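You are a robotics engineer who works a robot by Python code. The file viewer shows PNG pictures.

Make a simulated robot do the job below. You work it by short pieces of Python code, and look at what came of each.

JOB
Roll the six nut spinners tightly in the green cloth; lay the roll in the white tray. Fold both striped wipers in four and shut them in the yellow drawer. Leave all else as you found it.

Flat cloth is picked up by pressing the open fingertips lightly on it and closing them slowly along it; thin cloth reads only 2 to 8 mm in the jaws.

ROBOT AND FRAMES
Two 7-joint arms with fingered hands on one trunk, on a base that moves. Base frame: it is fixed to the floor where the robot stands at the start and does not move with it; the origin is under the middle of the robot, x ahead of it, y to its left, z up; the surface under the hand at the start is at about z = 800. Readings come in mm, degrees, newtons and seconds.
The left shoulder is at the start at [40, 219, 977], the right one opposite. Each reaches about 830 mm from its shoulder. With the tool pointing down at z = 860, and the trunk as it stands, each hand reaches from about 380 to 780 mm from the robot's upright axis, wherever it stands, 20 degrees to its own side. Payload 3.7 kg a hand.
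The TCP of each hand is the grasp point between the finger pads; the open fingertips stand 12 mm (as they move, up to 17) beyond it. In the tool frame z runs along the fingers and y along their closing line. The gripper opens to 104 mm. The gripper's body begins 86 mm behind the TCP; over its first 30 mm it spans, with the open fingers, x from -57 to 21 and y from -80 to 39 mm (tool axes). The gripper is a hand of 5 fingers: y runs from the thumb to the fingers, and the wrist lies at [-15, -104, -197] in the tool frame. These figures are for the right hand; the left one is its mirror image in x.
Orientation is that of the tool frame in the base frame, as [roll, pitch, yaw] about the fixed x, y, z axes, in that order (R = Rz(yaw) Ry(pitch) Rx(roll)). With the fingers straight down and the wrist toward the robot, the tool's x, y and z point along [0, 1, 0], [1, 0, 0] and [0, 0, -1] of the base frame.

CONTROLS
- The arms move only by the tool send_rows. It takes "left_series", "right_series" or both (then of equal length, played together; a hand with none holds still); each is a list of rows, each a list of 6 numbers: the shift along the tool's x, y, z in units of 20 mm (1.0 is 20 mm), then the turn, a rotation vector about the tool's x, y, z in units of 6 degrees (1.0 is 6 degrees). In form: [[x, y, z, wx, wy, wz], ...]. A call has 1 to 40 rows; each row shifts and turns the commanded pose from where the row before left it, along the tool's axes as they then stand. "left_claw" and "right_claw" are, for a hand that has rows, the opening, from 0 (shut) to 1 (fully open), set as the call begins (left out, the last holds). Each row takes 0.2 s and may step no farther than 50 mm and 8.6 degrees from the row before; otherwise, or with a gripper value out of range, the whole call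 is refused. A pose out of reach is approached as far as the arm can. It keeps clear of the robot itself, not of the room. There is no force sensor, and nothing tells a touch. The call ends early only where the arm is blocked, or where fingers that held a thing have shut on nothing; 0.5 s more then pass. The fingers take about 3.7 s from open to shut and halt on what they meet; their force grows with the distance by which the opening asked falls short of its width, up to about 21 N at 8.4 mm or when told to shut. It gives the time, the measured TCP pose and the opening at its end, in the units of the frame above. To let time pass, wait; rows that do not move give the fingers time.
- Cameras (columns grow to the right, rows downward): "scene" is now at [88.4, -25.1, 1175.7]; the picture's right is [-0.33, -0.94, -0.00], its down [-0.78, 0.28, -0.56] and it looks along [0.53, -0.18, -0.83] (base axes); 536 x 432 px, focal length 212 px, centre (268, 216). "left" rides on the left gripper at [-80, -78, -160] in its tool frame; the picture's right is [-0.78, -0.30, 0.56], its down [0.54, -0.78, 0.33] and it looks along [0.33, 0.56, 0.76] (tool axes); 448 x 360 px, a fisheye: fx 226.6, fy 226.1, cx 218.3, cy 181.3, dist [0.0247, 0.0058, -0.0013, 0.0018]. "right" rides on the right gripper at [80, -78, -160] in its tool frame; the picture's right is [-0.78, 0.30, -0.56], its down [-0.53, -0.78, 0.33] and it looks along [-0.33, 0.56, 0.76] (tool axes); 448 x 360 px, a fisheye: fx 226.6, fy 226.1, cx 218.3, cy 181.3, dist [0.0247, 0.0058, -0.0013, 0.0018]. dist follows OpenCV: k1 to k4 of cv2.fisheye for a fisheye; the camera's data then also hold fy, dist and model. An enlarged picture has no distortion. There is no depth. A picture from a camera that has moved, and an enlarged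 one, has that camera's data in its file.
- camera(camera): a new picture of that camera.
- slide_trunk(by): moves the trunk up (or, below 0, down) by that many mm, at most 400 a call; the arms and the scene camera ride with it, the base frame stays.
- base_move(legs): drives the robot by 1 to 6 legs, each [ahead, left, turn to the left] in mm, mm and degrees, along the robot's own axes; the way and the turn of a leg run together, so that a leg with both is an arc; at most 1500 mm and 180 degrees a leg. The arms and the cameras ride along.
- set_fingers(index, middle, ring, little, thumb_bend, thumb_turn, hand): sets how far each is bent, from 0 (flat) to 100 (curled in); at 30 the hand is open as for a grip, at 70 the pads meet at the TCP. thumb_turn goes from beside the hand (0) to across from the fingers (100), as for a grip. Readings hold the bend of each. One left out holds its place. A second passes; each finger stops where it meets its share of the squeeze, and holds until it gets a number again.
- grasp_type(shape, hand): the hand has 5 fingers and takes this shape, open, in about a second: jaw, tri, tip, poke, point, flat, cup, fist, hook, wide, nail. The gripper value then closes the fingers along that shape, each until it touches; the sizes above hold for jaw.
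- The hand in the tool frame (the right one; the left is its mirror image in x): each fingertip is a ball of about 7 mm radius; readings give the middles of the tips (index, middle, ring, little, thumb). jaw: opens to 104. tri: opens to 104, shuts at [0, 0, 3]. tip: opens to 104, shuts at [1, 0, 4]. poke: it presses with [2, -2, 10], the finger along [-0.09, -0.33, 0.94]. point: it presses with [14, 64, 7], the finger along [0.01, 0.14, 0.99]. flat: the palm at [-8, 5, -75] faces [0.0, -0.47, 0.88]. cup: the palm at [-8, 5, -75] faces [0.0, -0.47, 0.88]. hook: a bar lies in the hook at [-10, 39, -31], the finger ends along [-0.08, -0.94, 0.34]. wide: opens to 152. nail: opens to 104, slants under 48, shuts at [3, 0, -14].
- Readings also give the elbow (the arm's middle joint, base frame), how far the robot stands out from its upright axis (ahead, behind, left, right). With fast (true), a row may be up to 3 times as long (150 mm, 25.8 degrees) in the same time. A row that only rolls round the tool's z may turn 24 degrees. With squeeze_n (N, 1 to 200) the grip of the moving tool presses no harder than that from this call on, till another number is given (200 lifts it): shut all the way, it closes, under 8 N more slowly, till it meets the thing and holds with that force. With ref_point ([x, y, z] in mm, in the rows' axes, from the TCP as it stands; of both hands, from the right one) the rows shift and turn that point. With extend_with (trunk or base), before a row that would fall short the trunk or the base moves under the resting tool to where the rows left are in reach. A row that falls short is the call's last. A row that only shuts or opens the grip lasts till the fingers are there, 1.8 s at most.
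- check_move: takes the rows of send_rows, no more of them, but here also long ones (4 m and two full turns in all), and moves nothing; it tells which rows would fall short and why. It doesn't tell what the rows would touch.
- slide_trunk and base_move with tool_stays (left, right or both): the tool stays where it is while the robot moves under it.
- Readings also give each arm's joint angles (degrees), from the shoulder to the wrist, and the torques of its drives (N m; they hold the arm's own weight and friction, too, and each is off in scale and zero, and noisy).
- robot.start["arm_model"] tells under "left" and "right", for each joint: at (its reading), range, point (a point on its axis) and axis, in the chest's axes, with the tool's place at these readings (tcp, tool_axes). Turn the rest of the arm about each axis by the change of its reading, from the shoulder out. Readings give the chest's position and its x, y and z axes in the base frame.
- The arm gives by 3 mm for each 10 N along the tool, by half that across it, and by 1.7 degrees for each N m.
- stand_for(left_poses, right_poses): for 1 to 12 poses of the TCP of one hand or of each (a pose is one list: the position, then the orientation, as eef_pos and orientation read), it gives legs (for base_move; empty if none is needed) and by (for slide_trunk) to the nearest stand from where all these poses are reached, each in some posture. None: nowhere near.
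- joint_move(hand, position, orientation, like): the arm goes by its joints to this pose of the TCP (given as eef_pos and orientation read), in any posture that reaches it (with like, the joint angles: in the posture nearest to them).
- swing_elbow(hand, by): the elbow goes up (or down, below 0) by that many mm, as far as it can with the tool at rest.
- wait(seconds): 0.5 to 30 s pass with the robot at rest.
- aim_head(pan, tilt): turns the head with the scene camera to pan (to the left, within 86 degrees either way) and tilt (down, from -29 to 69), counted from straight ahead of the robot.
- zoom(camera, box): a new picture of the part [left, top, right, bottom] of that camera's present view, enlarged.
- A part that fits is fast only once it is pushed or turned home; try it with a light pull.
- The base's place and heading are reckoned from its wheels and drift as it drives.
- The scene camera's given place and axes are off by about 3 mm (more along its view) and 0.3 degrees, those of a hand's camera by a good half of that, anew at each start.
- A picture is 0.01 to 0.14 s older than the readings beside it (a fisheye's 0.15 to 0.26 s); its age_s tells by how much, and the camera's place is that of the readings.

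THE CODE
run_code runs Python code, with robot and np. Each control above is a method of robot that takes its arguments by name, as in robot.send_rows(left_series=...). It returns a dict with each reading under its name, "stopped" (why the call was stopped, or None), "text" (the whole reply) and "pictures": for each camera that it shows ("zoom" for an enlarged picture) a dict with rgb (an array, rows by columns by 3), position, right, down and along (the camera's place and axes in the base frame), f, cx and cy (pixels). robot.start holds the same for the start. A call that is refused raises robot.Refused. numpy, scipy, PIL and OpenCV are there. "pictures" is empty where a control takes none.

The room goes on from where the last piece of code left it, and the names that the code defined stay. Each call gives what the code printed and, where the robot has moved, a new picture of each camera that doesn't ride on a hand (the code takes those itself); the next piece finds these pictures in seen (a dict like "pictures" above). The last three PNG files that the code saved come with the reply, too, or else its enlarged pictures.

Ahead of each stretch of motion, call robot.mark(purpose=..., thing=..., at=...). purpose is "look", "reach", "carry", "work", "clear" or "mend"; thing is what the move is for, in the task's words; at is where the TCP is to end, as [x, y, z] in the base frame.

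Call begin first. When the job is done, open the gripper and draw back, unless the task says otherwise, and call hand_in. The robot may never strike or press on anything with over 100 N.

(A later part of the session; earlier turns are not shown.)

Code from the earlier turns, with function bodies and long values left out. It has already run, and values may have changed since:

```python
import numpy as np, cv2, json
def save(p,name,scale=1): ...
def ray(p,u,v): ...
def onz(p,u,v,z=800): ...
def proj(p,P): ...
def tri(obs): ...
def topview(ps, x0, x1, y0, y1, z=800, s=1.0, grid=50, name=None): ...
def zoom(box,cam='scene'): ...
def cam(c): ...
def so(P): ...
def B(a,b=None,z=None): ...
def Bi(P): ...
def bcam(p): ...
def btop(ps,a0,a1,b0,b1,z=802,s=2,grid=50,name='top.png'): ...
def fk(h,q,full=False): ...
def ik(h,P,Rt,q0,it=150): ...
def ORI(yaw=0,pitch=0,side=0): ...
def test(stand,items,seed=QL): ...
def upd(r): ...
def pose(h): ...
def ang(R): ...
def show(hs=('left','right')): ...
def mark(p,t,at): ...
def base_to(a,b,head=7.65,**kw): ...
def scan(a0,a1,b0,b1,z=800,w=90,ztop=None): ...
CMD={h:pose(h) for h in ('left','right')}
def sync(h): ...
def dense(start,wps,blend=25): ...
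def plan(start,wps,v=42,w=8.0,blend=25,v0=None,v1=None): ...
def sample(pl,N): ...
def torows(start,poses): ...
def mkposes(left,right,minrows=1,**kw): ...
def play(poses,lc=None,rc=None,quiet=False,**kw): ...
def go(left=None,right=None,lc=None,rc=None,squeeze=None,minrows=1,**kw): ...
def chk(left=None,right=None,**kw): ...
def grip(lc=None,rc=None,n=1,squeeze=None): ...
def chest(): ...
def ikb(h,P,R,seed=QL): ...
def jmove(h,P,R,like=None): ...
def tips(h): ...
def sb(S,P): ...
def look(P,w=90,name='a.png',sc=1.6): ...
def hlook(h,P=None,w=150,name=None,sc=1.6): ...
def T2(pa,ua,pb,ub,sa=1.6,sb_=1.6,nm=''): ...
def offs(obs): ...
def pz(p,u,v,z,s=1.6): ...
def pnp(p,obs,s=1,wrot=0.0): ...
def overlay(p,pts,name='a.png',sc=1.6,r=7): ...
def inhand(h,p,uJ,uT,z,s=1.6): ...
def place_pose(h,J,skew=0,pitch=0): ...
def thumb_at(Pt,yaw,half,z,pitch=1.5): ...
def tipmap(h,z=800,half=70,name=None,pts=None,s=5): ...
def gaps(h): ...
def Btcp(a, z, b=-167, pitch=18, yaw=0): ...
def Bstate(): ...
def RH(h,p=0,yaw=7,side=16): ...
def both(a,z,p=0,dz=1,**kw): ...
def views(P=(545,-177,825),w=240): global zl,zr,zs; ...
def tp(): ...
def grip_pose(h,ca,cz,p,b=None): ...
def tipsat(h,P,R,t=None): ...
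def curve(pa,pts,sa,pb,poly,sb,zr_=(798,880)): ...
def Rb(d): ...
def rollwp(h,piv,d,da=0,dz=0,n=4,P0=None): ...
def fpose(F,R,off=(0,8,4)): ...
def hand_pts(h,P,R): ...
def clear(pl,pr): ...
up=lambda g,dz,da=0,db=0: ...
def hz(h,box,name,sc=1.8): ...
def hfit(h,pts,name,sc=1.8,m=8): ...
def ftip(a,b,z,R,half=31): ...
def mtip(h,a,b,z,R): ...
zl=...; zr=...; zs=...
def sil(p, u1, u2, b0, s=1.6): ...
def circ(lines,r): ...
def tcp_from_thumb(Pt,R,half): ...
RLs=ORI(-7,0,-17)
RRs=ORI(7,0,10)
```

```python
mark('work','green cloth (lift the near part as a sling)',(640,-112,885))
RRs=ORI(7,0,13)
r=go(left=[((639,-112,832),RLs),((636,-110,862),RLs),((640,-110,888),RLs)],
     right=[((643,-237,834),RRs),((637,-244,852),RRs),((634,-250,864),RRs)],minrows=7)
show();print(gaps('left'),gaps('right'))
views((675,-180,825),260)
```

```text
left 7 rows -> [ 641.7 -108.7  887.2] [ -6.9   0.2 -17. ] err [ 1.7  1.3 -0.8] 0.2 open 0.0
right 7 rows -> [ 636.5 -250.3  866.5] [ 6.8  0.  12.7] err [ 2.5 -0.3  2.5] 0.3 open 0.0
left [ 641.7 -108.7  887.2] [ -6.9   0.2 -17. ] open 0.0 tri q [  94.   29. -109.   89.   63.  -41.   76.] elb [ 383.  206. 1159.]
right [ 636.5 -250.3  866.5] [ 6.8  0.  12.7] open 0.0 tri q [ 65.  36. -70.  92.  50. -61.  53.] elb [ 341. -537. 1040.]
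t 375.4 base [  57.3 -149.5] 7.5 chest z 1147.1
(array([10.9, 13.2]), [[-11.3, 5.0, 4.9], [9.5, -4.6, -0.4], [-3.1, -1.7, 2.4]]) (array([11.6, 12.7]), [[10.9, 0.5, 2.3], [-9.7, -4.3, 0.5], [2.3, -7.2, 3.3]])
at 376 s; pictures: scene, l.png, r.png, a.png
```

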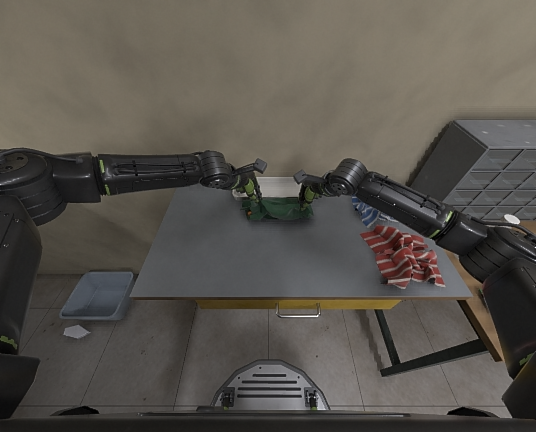

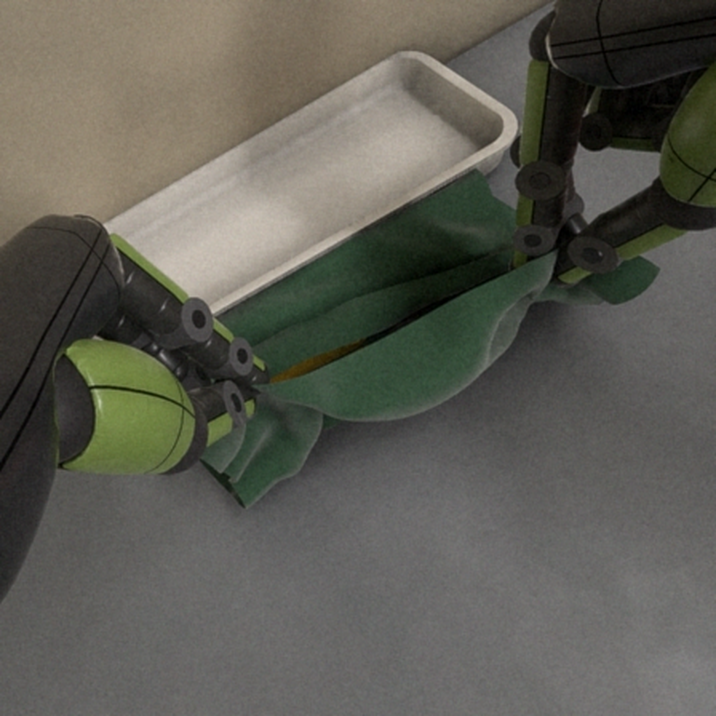

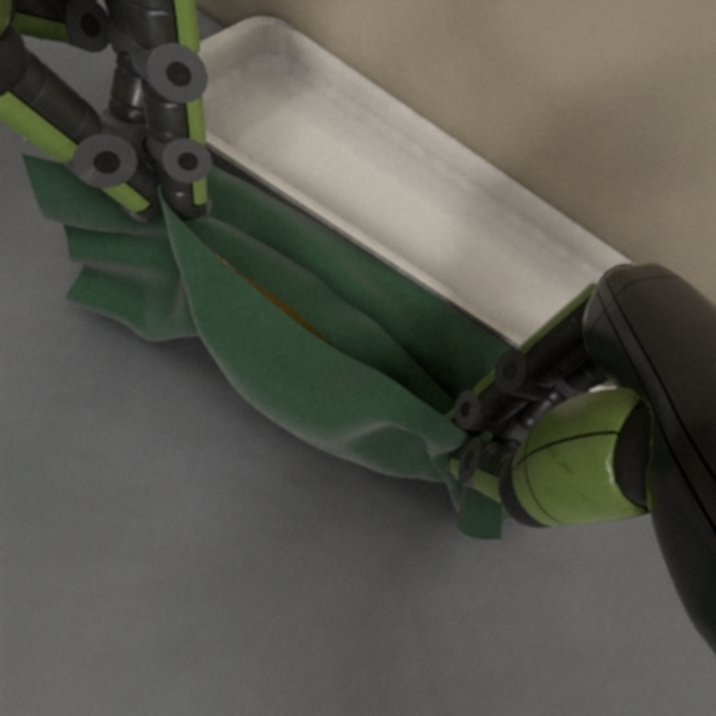

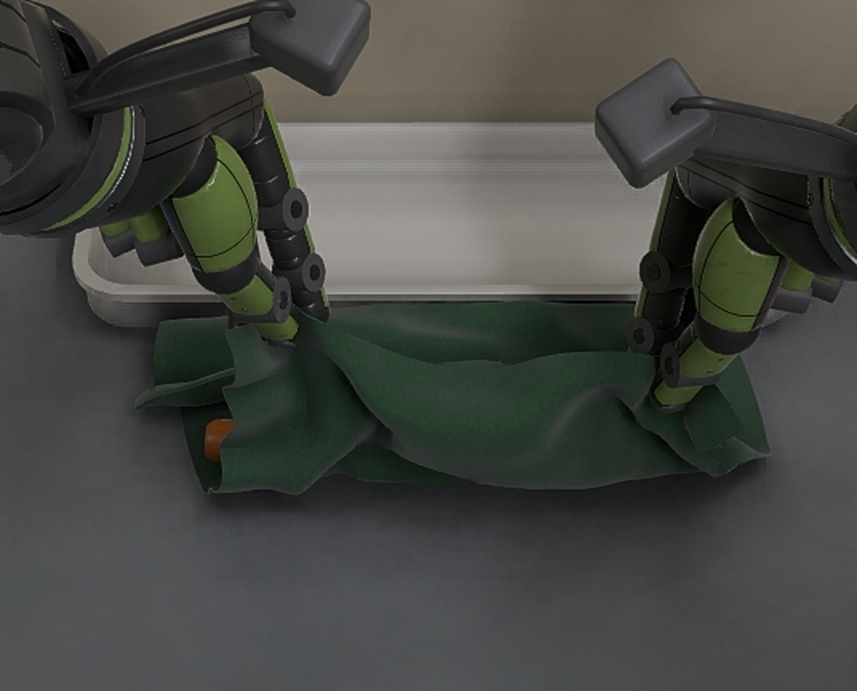

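```python
RLs=ORI(-6,6,-14);RRs=ORI(7,6,13)
mark('work','green cloth (draw the near part over the spinners)',(702,-100,912))
r=go(left=[((668,-103,908),ORI(-6,3,-15)),((702,-100,912),RLs)],
     right=[((658,-253,881),ORI(7,3,13)),((688,-254,885),RRs)],minrows=6)
show();print(gaps('left'),gaps('right'))
views((685,-180,835),260)
```

```text
left 6 rows -> [703.7 -99.8 910.8] [ -6.1   6.  -14.2] err [ 1.7  0.2 -1.2] 0.2 open 0.0
right 6 rows -> [ 691.2 -254.7  887.4] [ 6.8  6.  12.7] err [ 3.2 -0.7  2.4] 0.4 open 0.0
left [703.7 -99.8 910.8] [ -6.1   6.  -14.2] open 0.0 tri q [  94.   24. -109.   77.   64.  -38.   70.] elb [ 391.  185. 1165.]
right [ 691.2 -254.7  887.4] [ 6.8  6.  12.7] open 0.0 tri q [ 67.  32. -68.  82.  49. -55.  48.] elb [ 353. -521. 1045.]
t 377.4 base [  57.3 -149.5] 7.5 chest z 1147.4
(array([11.7, 13.5]), [[-12.0, 6.0, 4.8], [9.9, -4.7, 1.1], [-3.0, -1.3, 3.0]]) (array([11.6, 12.7]), [[10.9, 0.5, 2.3], [-9.7, -4.3, 0.5], [2.3, -7.2, 3.3]])
at 377 s; pictures: scene, l.png, r.png, a.png
```

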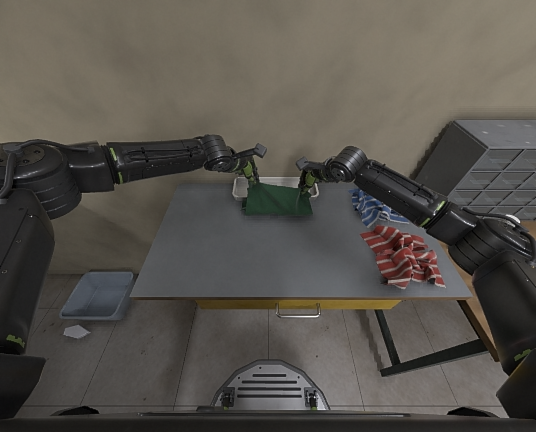

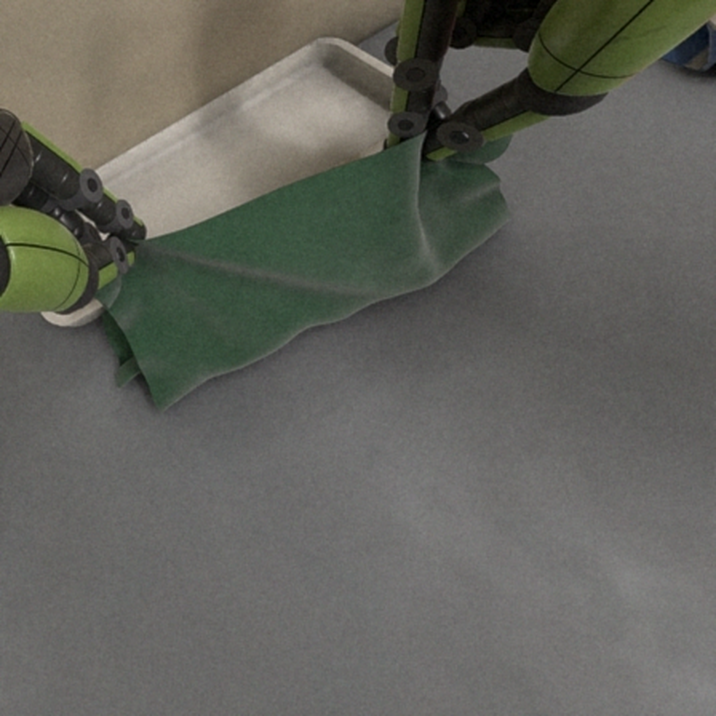

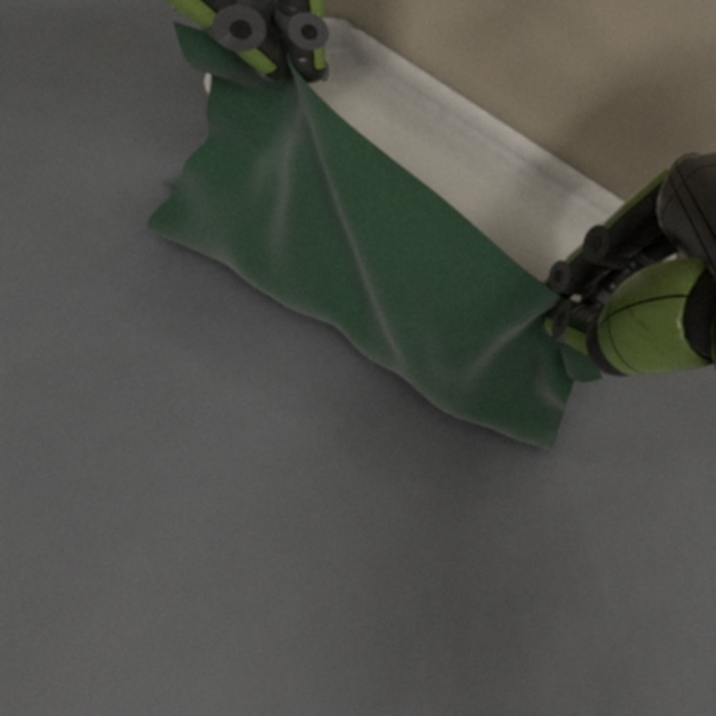

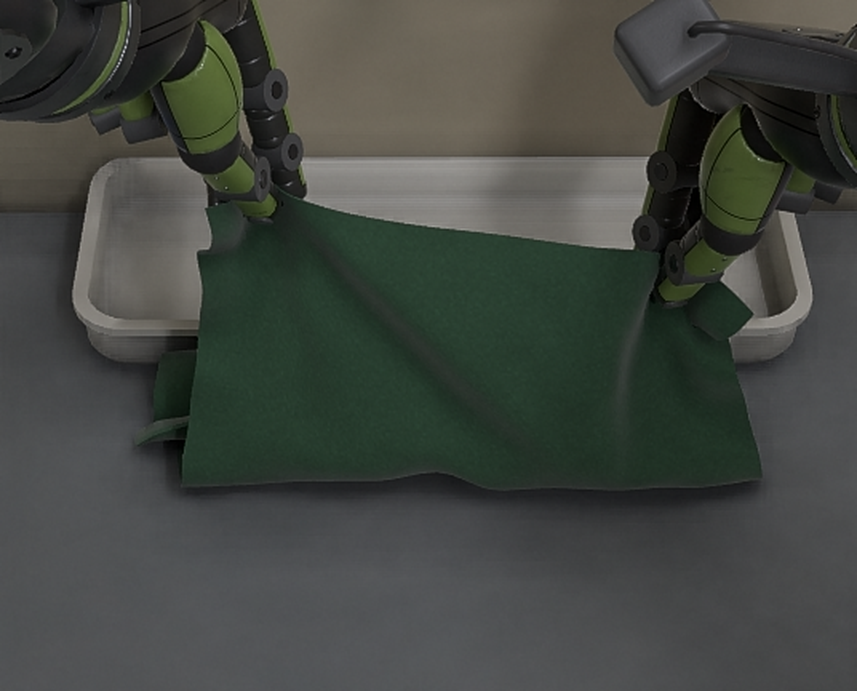

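```python
def nearside(p=None,z=808,s=1.6,us=(200,260,330,400,470,540,610,680,740)):
    p=p or zs
    im=p['rgb'].astype(int); g=(im[...,1]-im[...,0]>10)&(im[...,1]-im[...,2]>4)
    out=[]
    for u in us:
        col=np.where(g[:,int(u/s)])[0]
        if len(col): out.append(pz(p,u,(col.max()+1)*s,z,s)[:2].round(0).tolist())
    return out
print(nearside())
for u in [(130,335),(780,332)]: print('lip',pz(zs,*u,829).round(0))
for u in [(130,362),(760,362)]: print('foot',pz(zs,*u,801).round(0))
print('bight',pz(zs,165,352,818).round(0),'flap corner',pz(zs,135,443,808).round(0), pz(zs,188,420,818).round(0))
```

```text
[[653.0, -76.0], [656.0, -100.0], [658.0, -129.0], [659.0, -157.0], [655.0, -186.0], [657.0, -214.0], [653.0, -243.0], [654.0, -271.0], [656.0, -296.0]]
lip [718. -44. 829.]
lip [ 720. -318.  829.]
foot [730. -40. 801.]
foot [ 730. -316.  801.]
bight [719. -57. 818.] flap corner [675. -47. 808.] [679. -70. 818.]
at 377 s; pictures: none, as the robot has not moved
```

```python
RLs=ORI(-6,11,-14);RRs=ORI(7,11,13)
mark('work','green cloth (draw the roll tight)',(740,-100,906))
r=go(left=[((740,-100,906),RLs)],right=[((720,-254,882),RRs)],minrows=6)
show();print(gaps('left'),gaps('right'))
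views((685,-180,835),260)
print(nearside())
```

```text
left 6 rows -> [741.2 -98.9 905.3] [ -6.2  11.1 -13.9] err [ 1.2  1.1 -0.7] 0.3 open 0.0
right 6 rows -> [ 722.9 -254.7  883.8] [ 6.9 10.8 13. ] err [ 2.9 -0.7  1.8] 0.2 open 0.0
left [741.2 -98.9 905.3] [ -6.2  11.1 -13.9] open 0.0 tri q [  91.   22. -108.   69.   60.  -33.   68.] elb [ 397.  170. 1149.]
right [ 722.9 -254.7  883.8] [ 6.9 10.8 13. ] open 0.0 tri q [ 66.  30. -68.  76.  46. -48.  45.] elb [ 357. -509. 1039.]
t 379.1 base [  57.4 -149.5] 7.5 chest z 1147.4
(array([11.7, 13.5]), [[-12.0, 6.0, 4.8], [9.9, -4.7, 1.1], [-3.0, -1.3, 3.0]]) (array([11.6, 12.7]), [[10.9, 0.5, 2.3], [-9.7, -4.3, 0.5], [2.3, -7.2, 3.3]])
[[672.0, -75.0], [672.0, -99.0], [673.0, -128.0], [670.0, -157.0], [670.0, -186.0], [666.0, -215.0], [667.0, -244.0], [669.0, -273.0], [666.0, -297.0]]
at 379 s; pictures: scene, l.png, r.png, a.png
```

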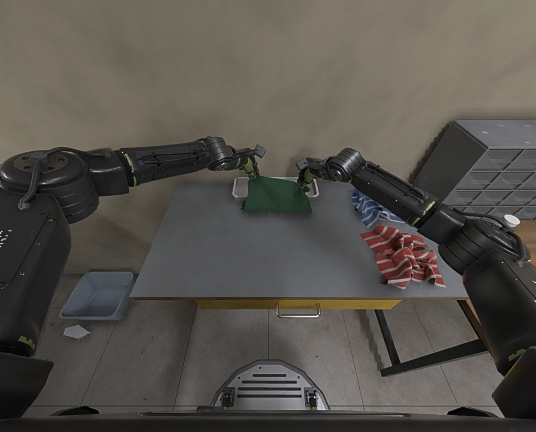

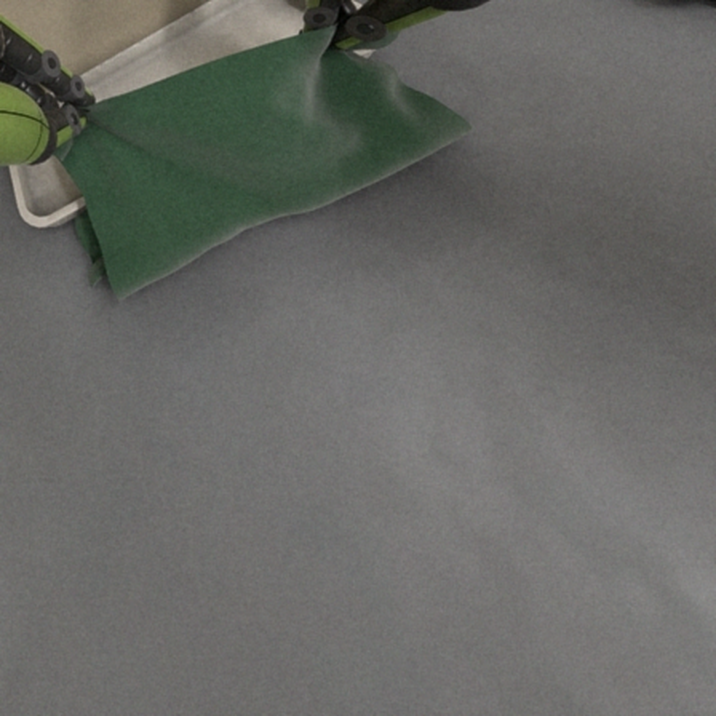

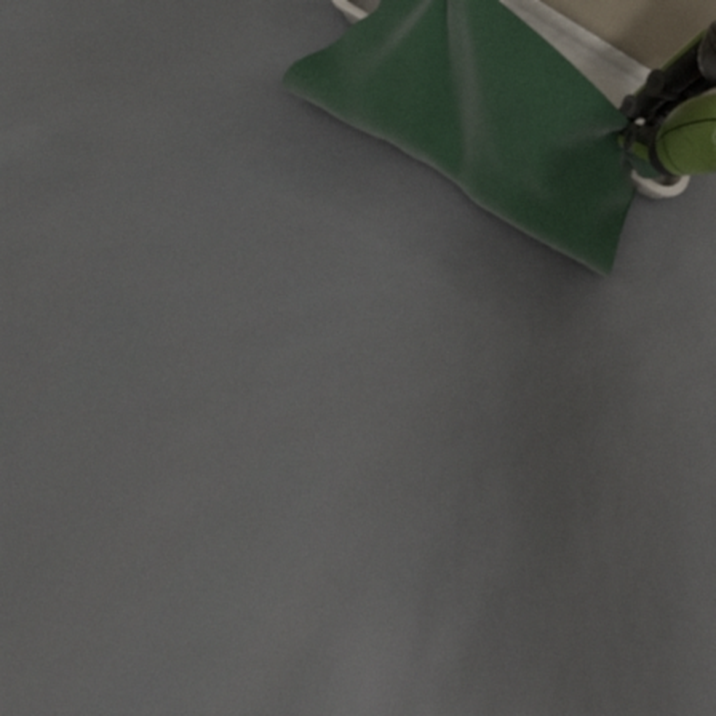

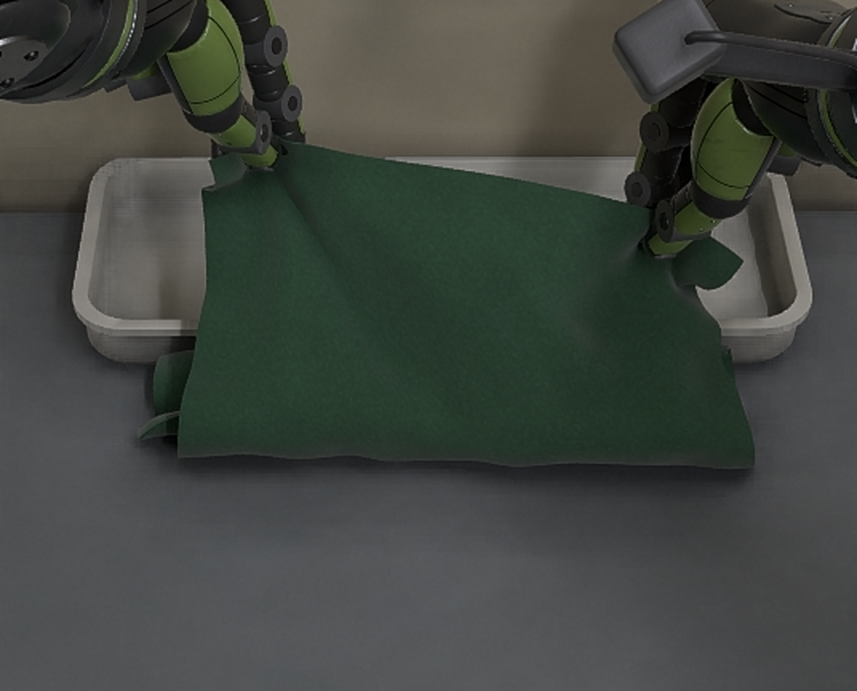

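```python
RLs=ORI(-6,15,-14);RRs=ORI(7,15,13)
mark('work','green cloth (draw the roll tight)',(775,-100,884))
r=go(left=[((775,-100,884),RLs)],right=[((750,-254,871),RRs)],minrows=6)
show();print(gaps('left'),gaps('right'))
look((700,-175,830),200,'a.png') if False else None
views((720,-180,835),260)
print(nearside())
z1=zs
look((700,-70,820),40,'a.png') if False else None
```

```text
left 6 rows -> [776.8 -99.5 883.3] [ -6.1  15.  -13.9] err [ 1.8  0.5 -0.7] 0.1 open 0.0
right 6 rows -> [ 752.9 -255.1  873.3] [ 7.1 14.8 12.6] err [ 2.9 -1.1  2.3] 0.4 open 0.0
left [776.8 -99.5 883.3] [ -6.1  15.  -13.9] open 0.0 tri q [  88.   16. -109.   57.   59.  -26.   66.] elb [ 404.  143. 1128.]
right [ 752.9 -255.1  873.3] [ 7.1 14.8 12.6] open 0.0 tri q [ 66.  27. -69.  68.  45. -41.  43.] elb [ 364. -494. 1037.]
t 380.9 base [  57.4 -149.5] 7.5 chest z 1147.0
(array([11.7, 13.5]), [[-12.0, 6.0, 4.8], [9.9, -4.7, 1.1], [-3.0, -1.3, 3.0]]) (array([11.6, 12.7]), [[10.9, 0.5, 2.3], [-9.7, -4.3, 0.5], [2.3, -7.2, 3.3]])
[[679.0, -74.0], [679.0, -99.0], [677.0, -128.0], [674.0, -157.0], [680.0, -187.0], [681.0, -216.0], [676.0, -244.0], [671.0, -273.0], [673.0, -298.0]]
at 381 s; pictures: scene, l.png, r.png, a.png
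```

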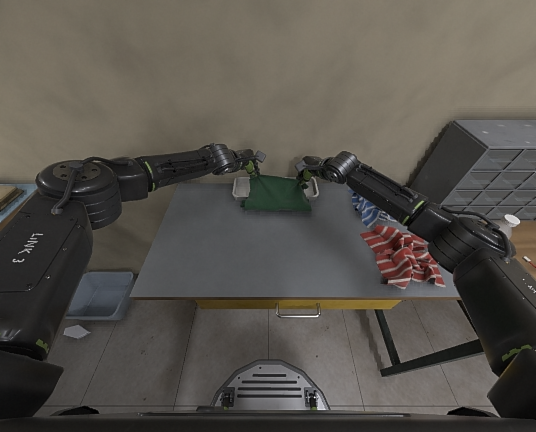

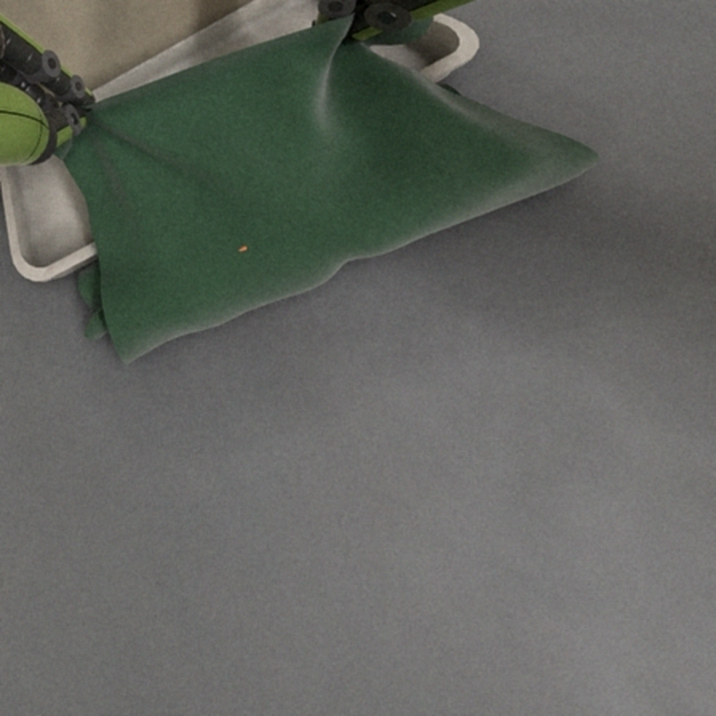

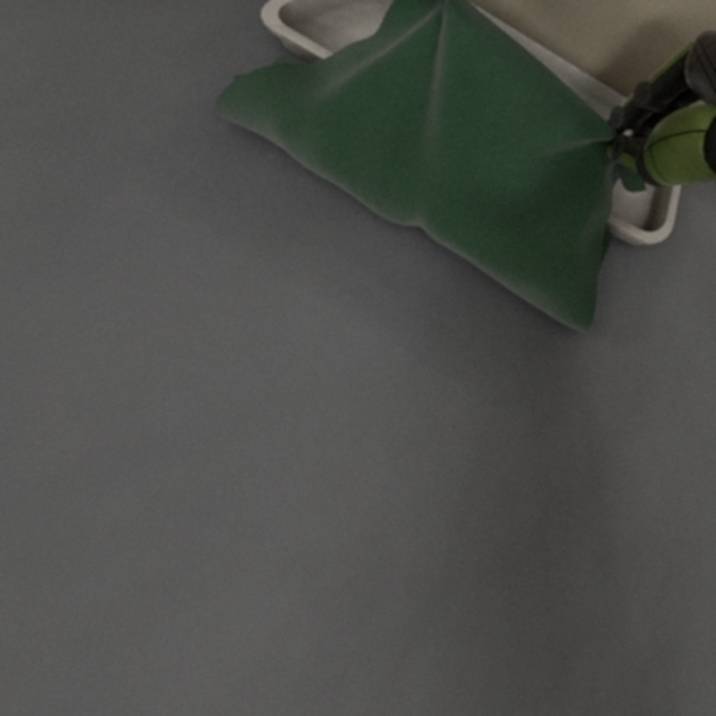

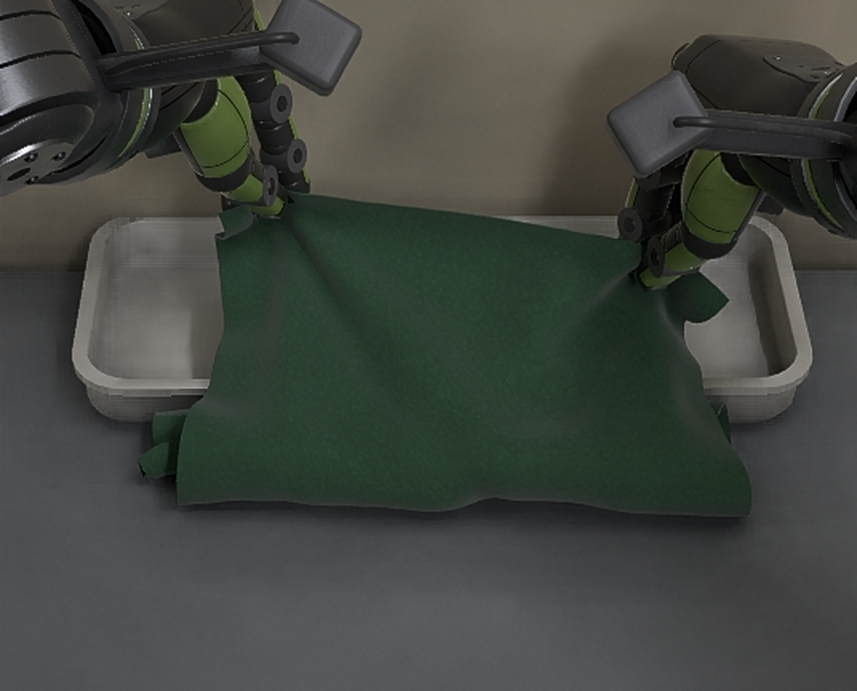

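```python
print([pz(zl,243,248,z).round(0) for z in (825,835,845)])
RLs=ORI(-6,12,-14);RRs=ORI(7,12,13)
mark('work','green cloth (draw the roll tight)',(783,-100,830))
r=go(left=[((783,-100,862),ORI(-6,14,-14)),((785,-100,846),RLs),((783,-100,830),RLs)],right=[((757,-254,857),ORI(7,14,13)),((759,-254,846),RRs),((759,-254,837),RRs)],minrows=7)
show();print(gaps('left'),gaps('right'))
views((715,-180,825),260)
print(nearside())
```

```text
[array([ 691., -149.,  825.]), array([ 689., -147.,  835.]), array([ 687., -146.,  845.])]
left 7 rows -> [785.4 -99.1 829.7] [ -6.   12.1 -14.2] err [ 2.4  0.9 -0.3] 0.3 open 0.0
right 7 rows -> [ 761.5 -254.4  838.8] [ 7.1 12.  12.6] err [ 2.5 -0.4  1.8] 0.4 open 0.0
left [785.4 -99.1 829.7] [ -6.   12.1 -14.2] open 0.0 tri q [  81.   11. -108.   44.   72.  -22.   50.] elb [ 405.  111. 1092.]
right [ 761.5 -254.4  838.8] [ 7.1 12.  12.6] open 0.0 tri q [ 66.  23. -70.  59.  49. -38.  38.] elb [ 370. -472. 1030.]
t 383.1 base [  57.3 -149.5] 7.5 chest z 1147.0
(array([11.7, 13.5]), [[-12.0, 6.0, 4.8], [9.9, -4.7, 1.1], [-3.0, -1.3, 3.0]]) (array([11.6, 12.7]), [[10.9, 0.5, 2.3], [-9.7, -4.3, 0.5], [2.3, -7.2, 3.3]])
[[681.0, -74.0], [681.0, -99.0], [678.0, -128.0], [676.0, -157.0], [680.0, -187.0], [685.0, -216.0], [678.0, -245.0], [674.0, -273.0], [675.0, -298.0]]
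at 383 s; pictures: scene, l.png, r.png, a.png
```

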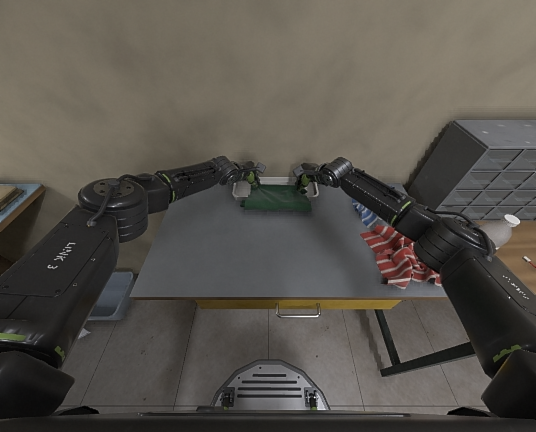

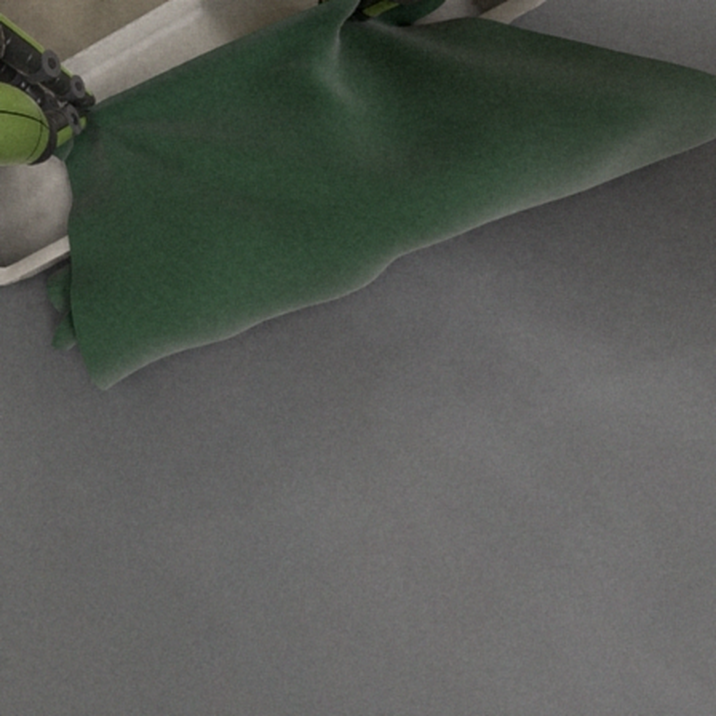

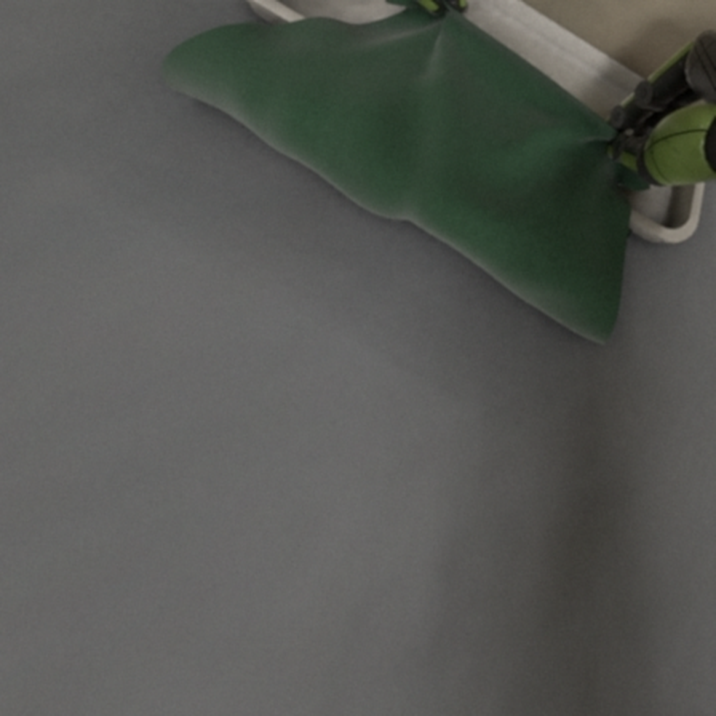

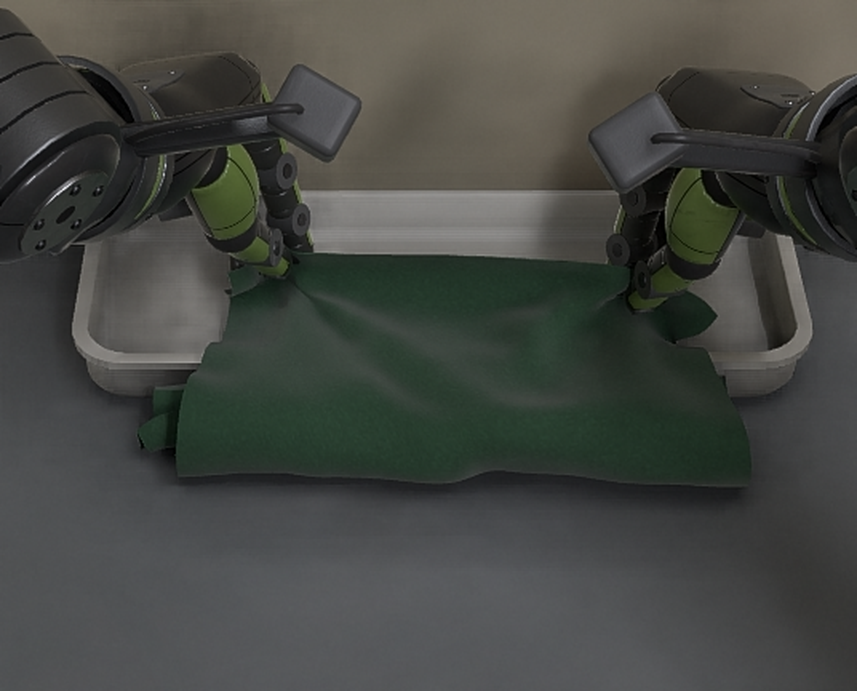

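```python
def pb(p,u,v,b0,s=1.6):
    A=pz(p,u,v,800,s);Bq=pz(p,u,v,840,s); t=(b0-A[1])/(Bq[1]-A[1]); return (A+(Bq-A)*t).round(1)
print('left end from right cam')
for u,b0 in [((170,86),-76),((163,65),-76),((190,40),-77),((230,25),-79),((280,24),-80),((310,18),-84),((330,16),-85)]: print(pb(zr,*u,b0))
print('left end from left cam')
for u,b0 in [((104,390),-75),((85,365),-76),((72,320),-77),((70,270),-80),((68,235),-84)]: print(pb(zl,*u,b0))
print('near sil')
for b0,ul,ur,us in [(-125,((170,352),(240,333)),((230,116),(280,150)),((260,471),(350,476))),(-240,((470,228),(590,190)),((480,262),(550,312)),((540,474),(650,485)))]:
    Ls=[sil(zl,*ul,b0),sil(zr,*ur,b0),sil(zs,*us,b0)]
    for l in Ls: print(b0,l[0].round(1),l[1].round(2))
hlook('left',(700,-285,825),130,'l.png'); hlook('right',(700,-85,825),130,'r.png'); zl2=None
```

```text
left end from right cam
[672. -76. 831.]
[674.9 -76.  841.7]
[684.8 -77.  849.3]
[696.3 -79.  851.6]
[710.6 -80.  844. ]
[720.2 -84.  844.9]
[728.  -85.  842.4]
left end from left cam
[672.1 -75.  838.6]
[678.9 -76.  852.4]
[690.4 -77.  855.7]
[705.2 -80.  851.5]
[716.2 -84.  853.1]
near sil
-125 [669.6 800. ] [0. 1.]
-125 [674.4 800. ] [-0.11  0.99]
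-125 [683.9 800. ] [-0.69  0.73]
-240 [664.9 800. ] [-0.05  1.  ]
-240 [673.1 800. ] [-0.15  0.99]
-240 [680.9 800. ] [-0.69  0.72]
at 383 s; pictures: l.png, r.png
```

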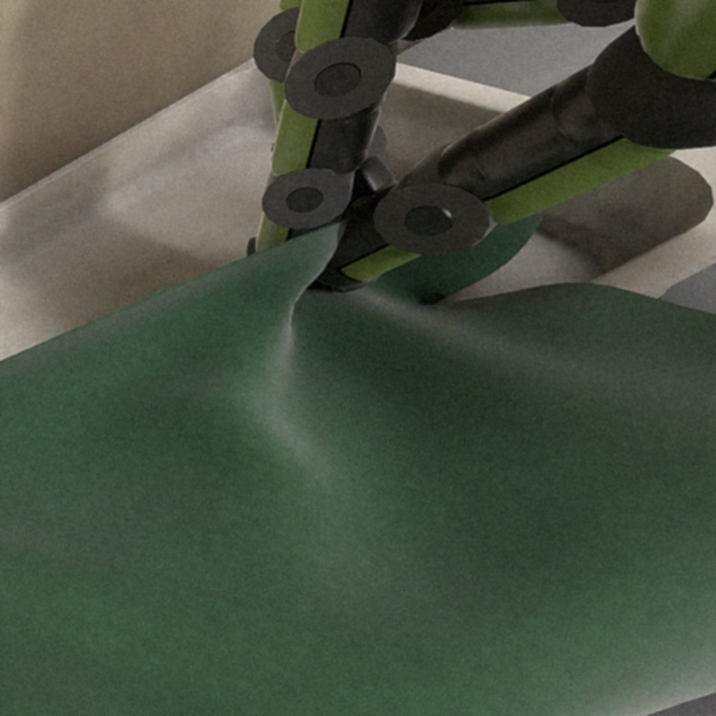

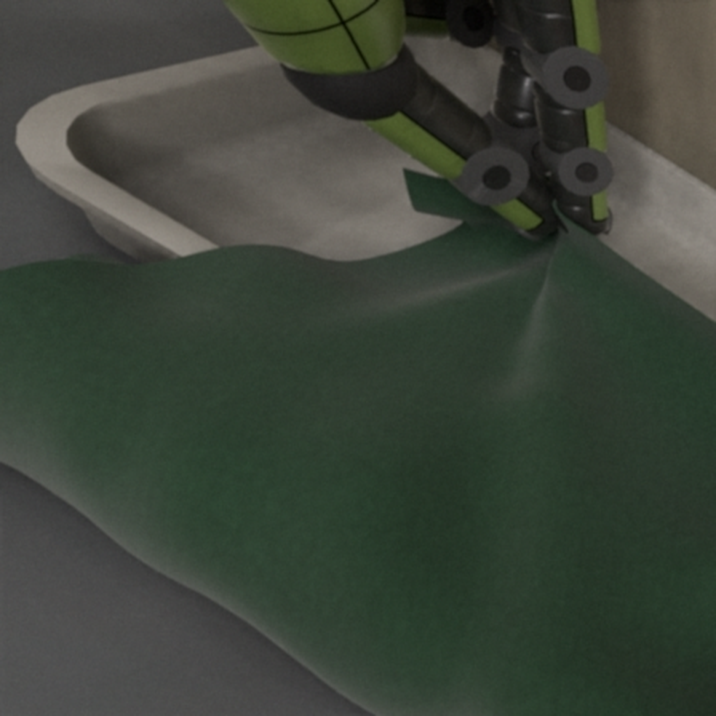

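```python
RLs=ORI(-6,17,-14);RRs=ORI(7,16,13)
mark('work','green cloth (draw the roll tight)',(796,-100,832))
r=go(left=[((796,-100,832),RLs)],right=[((773,-254,838),RRs)],minrows=5)
show();print(gaps('left'),gaps('right'))
views((715,-180,825),260)
print(nearside())
look((700,-70,820),30,'b.png') if False else None
```

```text
left 5 rows -> [797.7 -98.9 831.6] [ -5.9  17.1 -14.3] err [ 1.7  1.1 -0.4] 0.3 open 0.0
right 5 rows -> [ 775.7 -254.5  840.2] [ 6.9 15.8 12.7] err [ 2.7 -0.5  2.2] 0.4 open 0.0
left [797.7 -98.9 831.6] [ -5.9  17.1 -14.3] open 0.0 tri q [  80.   10. -108.   42.   60.  -17.   60.] elb [ 404.  110. 1085.]
right [ 775.7 -254.5  840.2] [ 6.9 15.8 12.7] open 0.0 tri q [ 65.  22. -69.  57.  47. -34.  37.] elb [ 370. -467. 1026.]
t 385.0 base [  57.4 -149.5] 7.5 chest z 1147.0
(array([11.7, 13.5]), [[-12.0, 6.0, 4.8], [9.9, -4.7, 1.1], [-3.0, -1.3, 3.0]]) (array([11.6, 12.7]), [[10.9, 0.5, 2.3], [-9.7, -4.3, 0.5], [2.3, -7.2, 3.3]])
[[689.0, -74.0], [688.0, -99.0], [686.0, -128.0], [686.0, -158.0], [684.0, -187.0], [683.0, -216.0], [683.0, -245.0], [686.0, -275.0], [681.0, -299.0]]
at 386 s; pictures: scene, l.png, r.png, a.png
```

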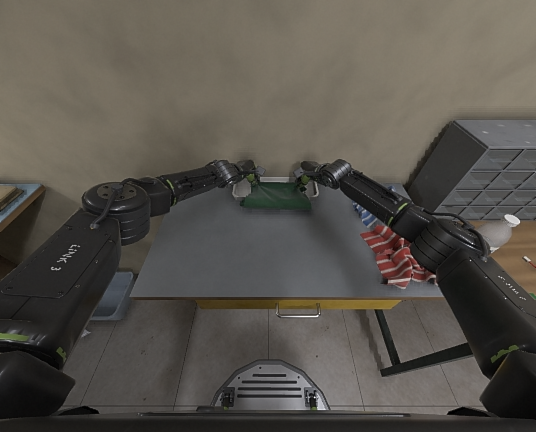

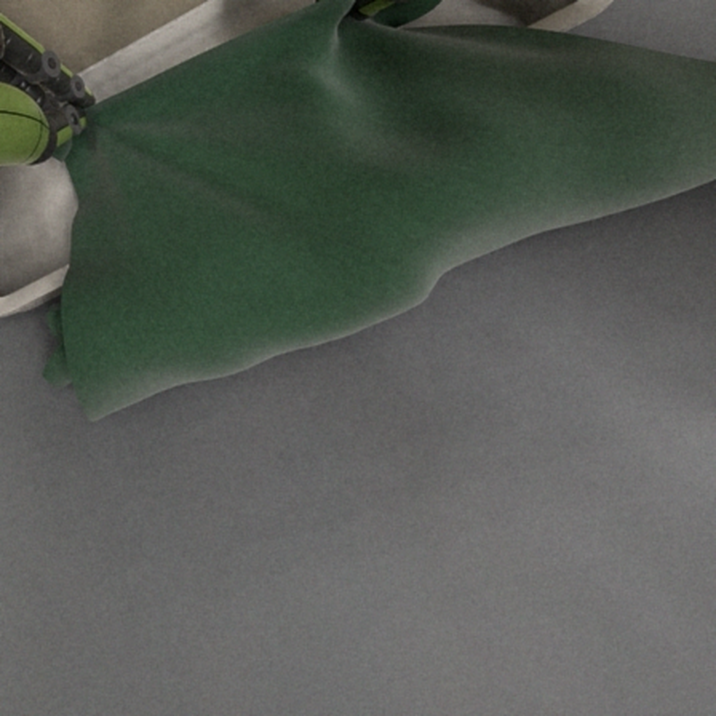

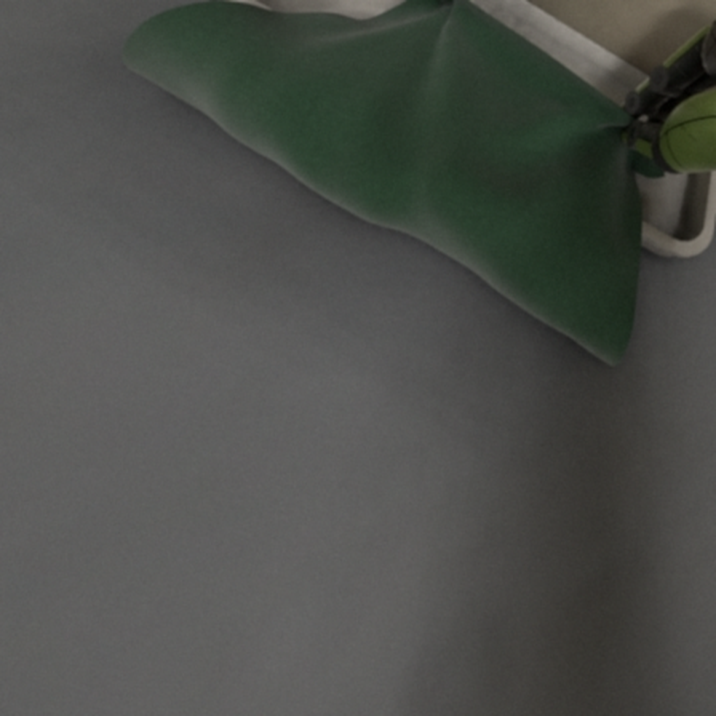

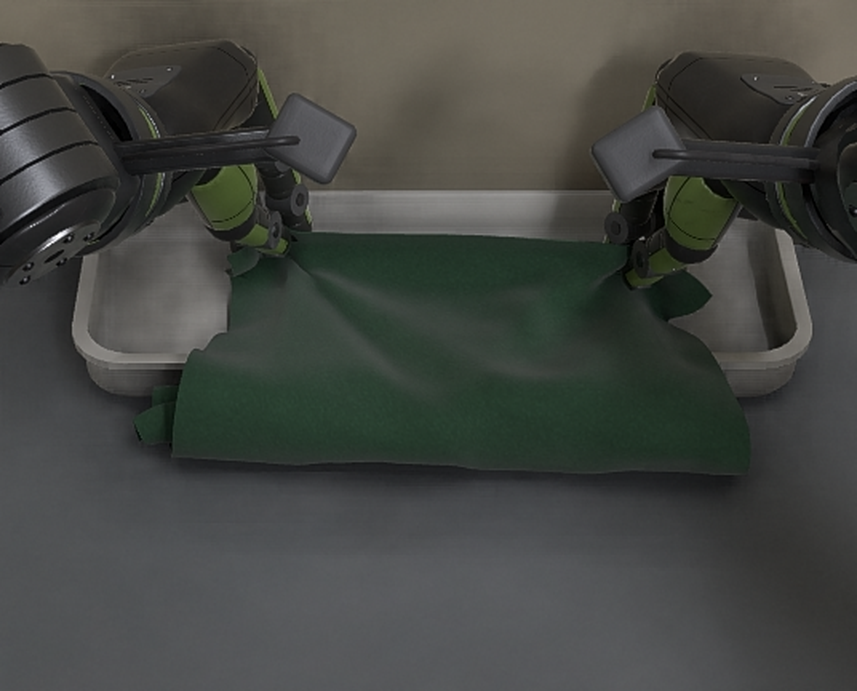

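```python
for b0,ul,ur,us in [(-125,((170,385),(270,360)),((200,110),(270,160)),((260,463),(350,464))),(-240,((520,240),(620,212)),((480,280),(560,335)),((540,470),(650,473)))]:
    Ls=[sil(zl,*ul,b0),sil(zr,*ur,b0),sil(zs,*us,b0)]
    for l in Ls: print(b0,l[0].round(1),l[1].round(2))
zs0=zs
pL=hlook('left',(705,-80,830),110,'l.png'); pR=hlook('right',(705,-290,830),110,'r.png')
pS=look((705,-185,830),130,'a.png')
print(type(pL),type(pS))
```

```text
-125 [675.4 800. ] [-0.03  1.  ]
-125 [680.7 800. ] [-0.11  0.99]
-125 [690.3 800. ] [-0.69  0.72]
-240 [672.4 800. ] [-0.11  0.99]
-240 [678. 800.] [-0.16  0.99]
-240 [685.7 800. ] [-0.69  0.72]
<class 'dict'> <class 'dict'>
at 386 s; pictures: l.png, r.png, a.png
```

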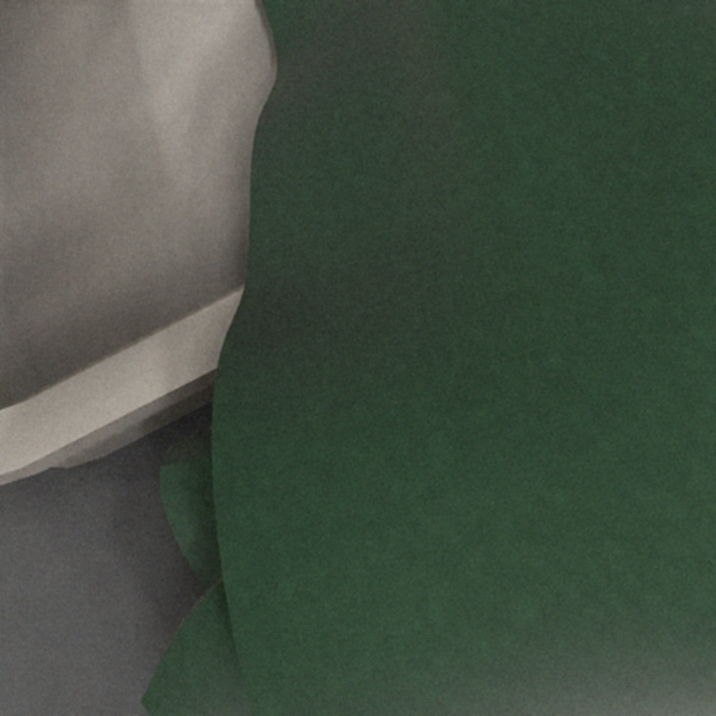

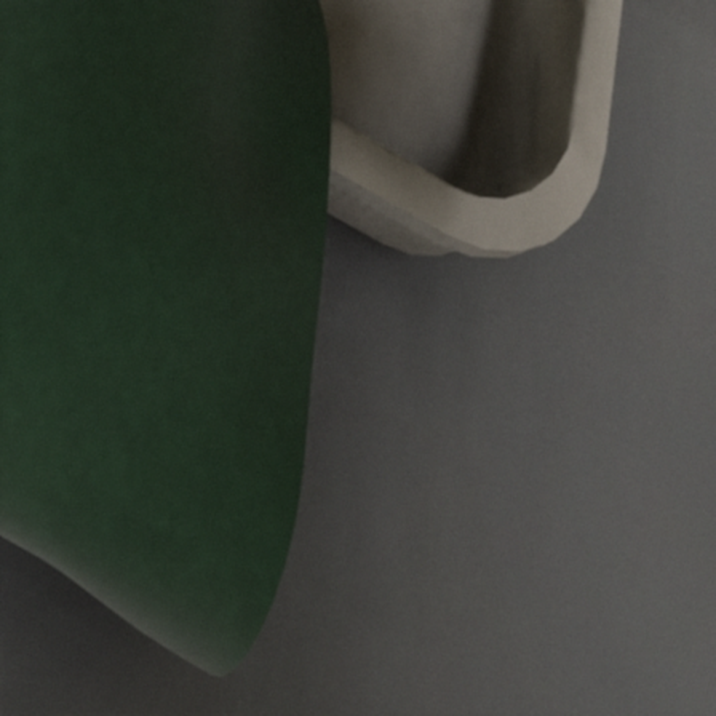

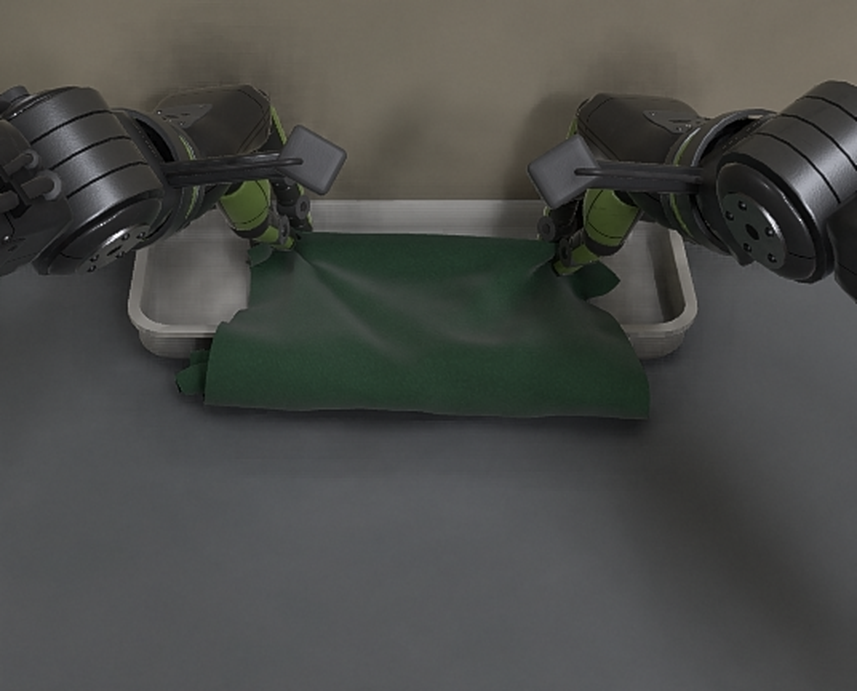

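```python
Rd=ORI(-6,32,-14)
Ph=np.array([686,-122,862.])
print([round(clear((np.array(P),R),(np.array([773,-254,838.]),RRs)),1) for P,R in [((789,-100,862),RLs),((740,-110,885),ORI(-6,24,-14)),(Ph,Rd),((694,-122,829),Rd)]])
print('every row' in chk(left=[((789,-100,862),RLs),((740,-110,885),ORI(-6,24,-14)),(Ph,Rd),((694,-122,829),Rd)])['text'])
mark('clear','green cloth (tail, left)',(789,-100,862))
r=go(left=[((792,-100,820),RLs)],minrows=2)
r=go(left=[((791,-100,821),RLs)],lc=24,minrows=6)
print(gaps('left'))
r=go(left=[((788,-100,862),RLs)],minrows=3)
views((735,-180,825),260)
print(nearside())
```

```text
[np.float64(51.2), np.float64(56.6), np.float64(86.4), np.float64(94.9)]
5 rows: every row is in reach
left fingertips at the last pose, as now bent (base frame): [[712.0, -40.0, 830.0], [703.0, -18.0, 823.0], [670.0, 12.0, 875.0], [667.0, 24.0, 876.0], [706.0, -31.0, 827.0]]
True
left 2 rows -> [793.  -98.9 819.5] [ -6.   17.1 -14.2] err [ 1.   1.1 -0.5] 0.3 open 0.0
left 6 rows -> [790.7 -99.3 820.2] [ -5.6  17.3 -14.4] err [-0.3  0.7 -0.8] 0.5 open 21.4
(array([37.8, 36.8]), [[-8.9, 18.9, 4.0], [8.9, 17.9, 4.6], [0.2, -17.8, 2.7]])
left 3 rows -> [787.9 -99.5 859.4] [ -5.8  17.3 -14.2] err [-0.1  0.5 -2.6] 0.4 open 25.4
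[[659.0, -75.0], [657.0, -100.0], [663.0, -129.0], [667.0, -157.0], [676.0, -186.0], [682.0, -216.0], [681.0, -245.0], [683.0, -274.0], [679.0, -299.0]]
at 390 s; pictures: scene, l.png, r.png, a.png
```

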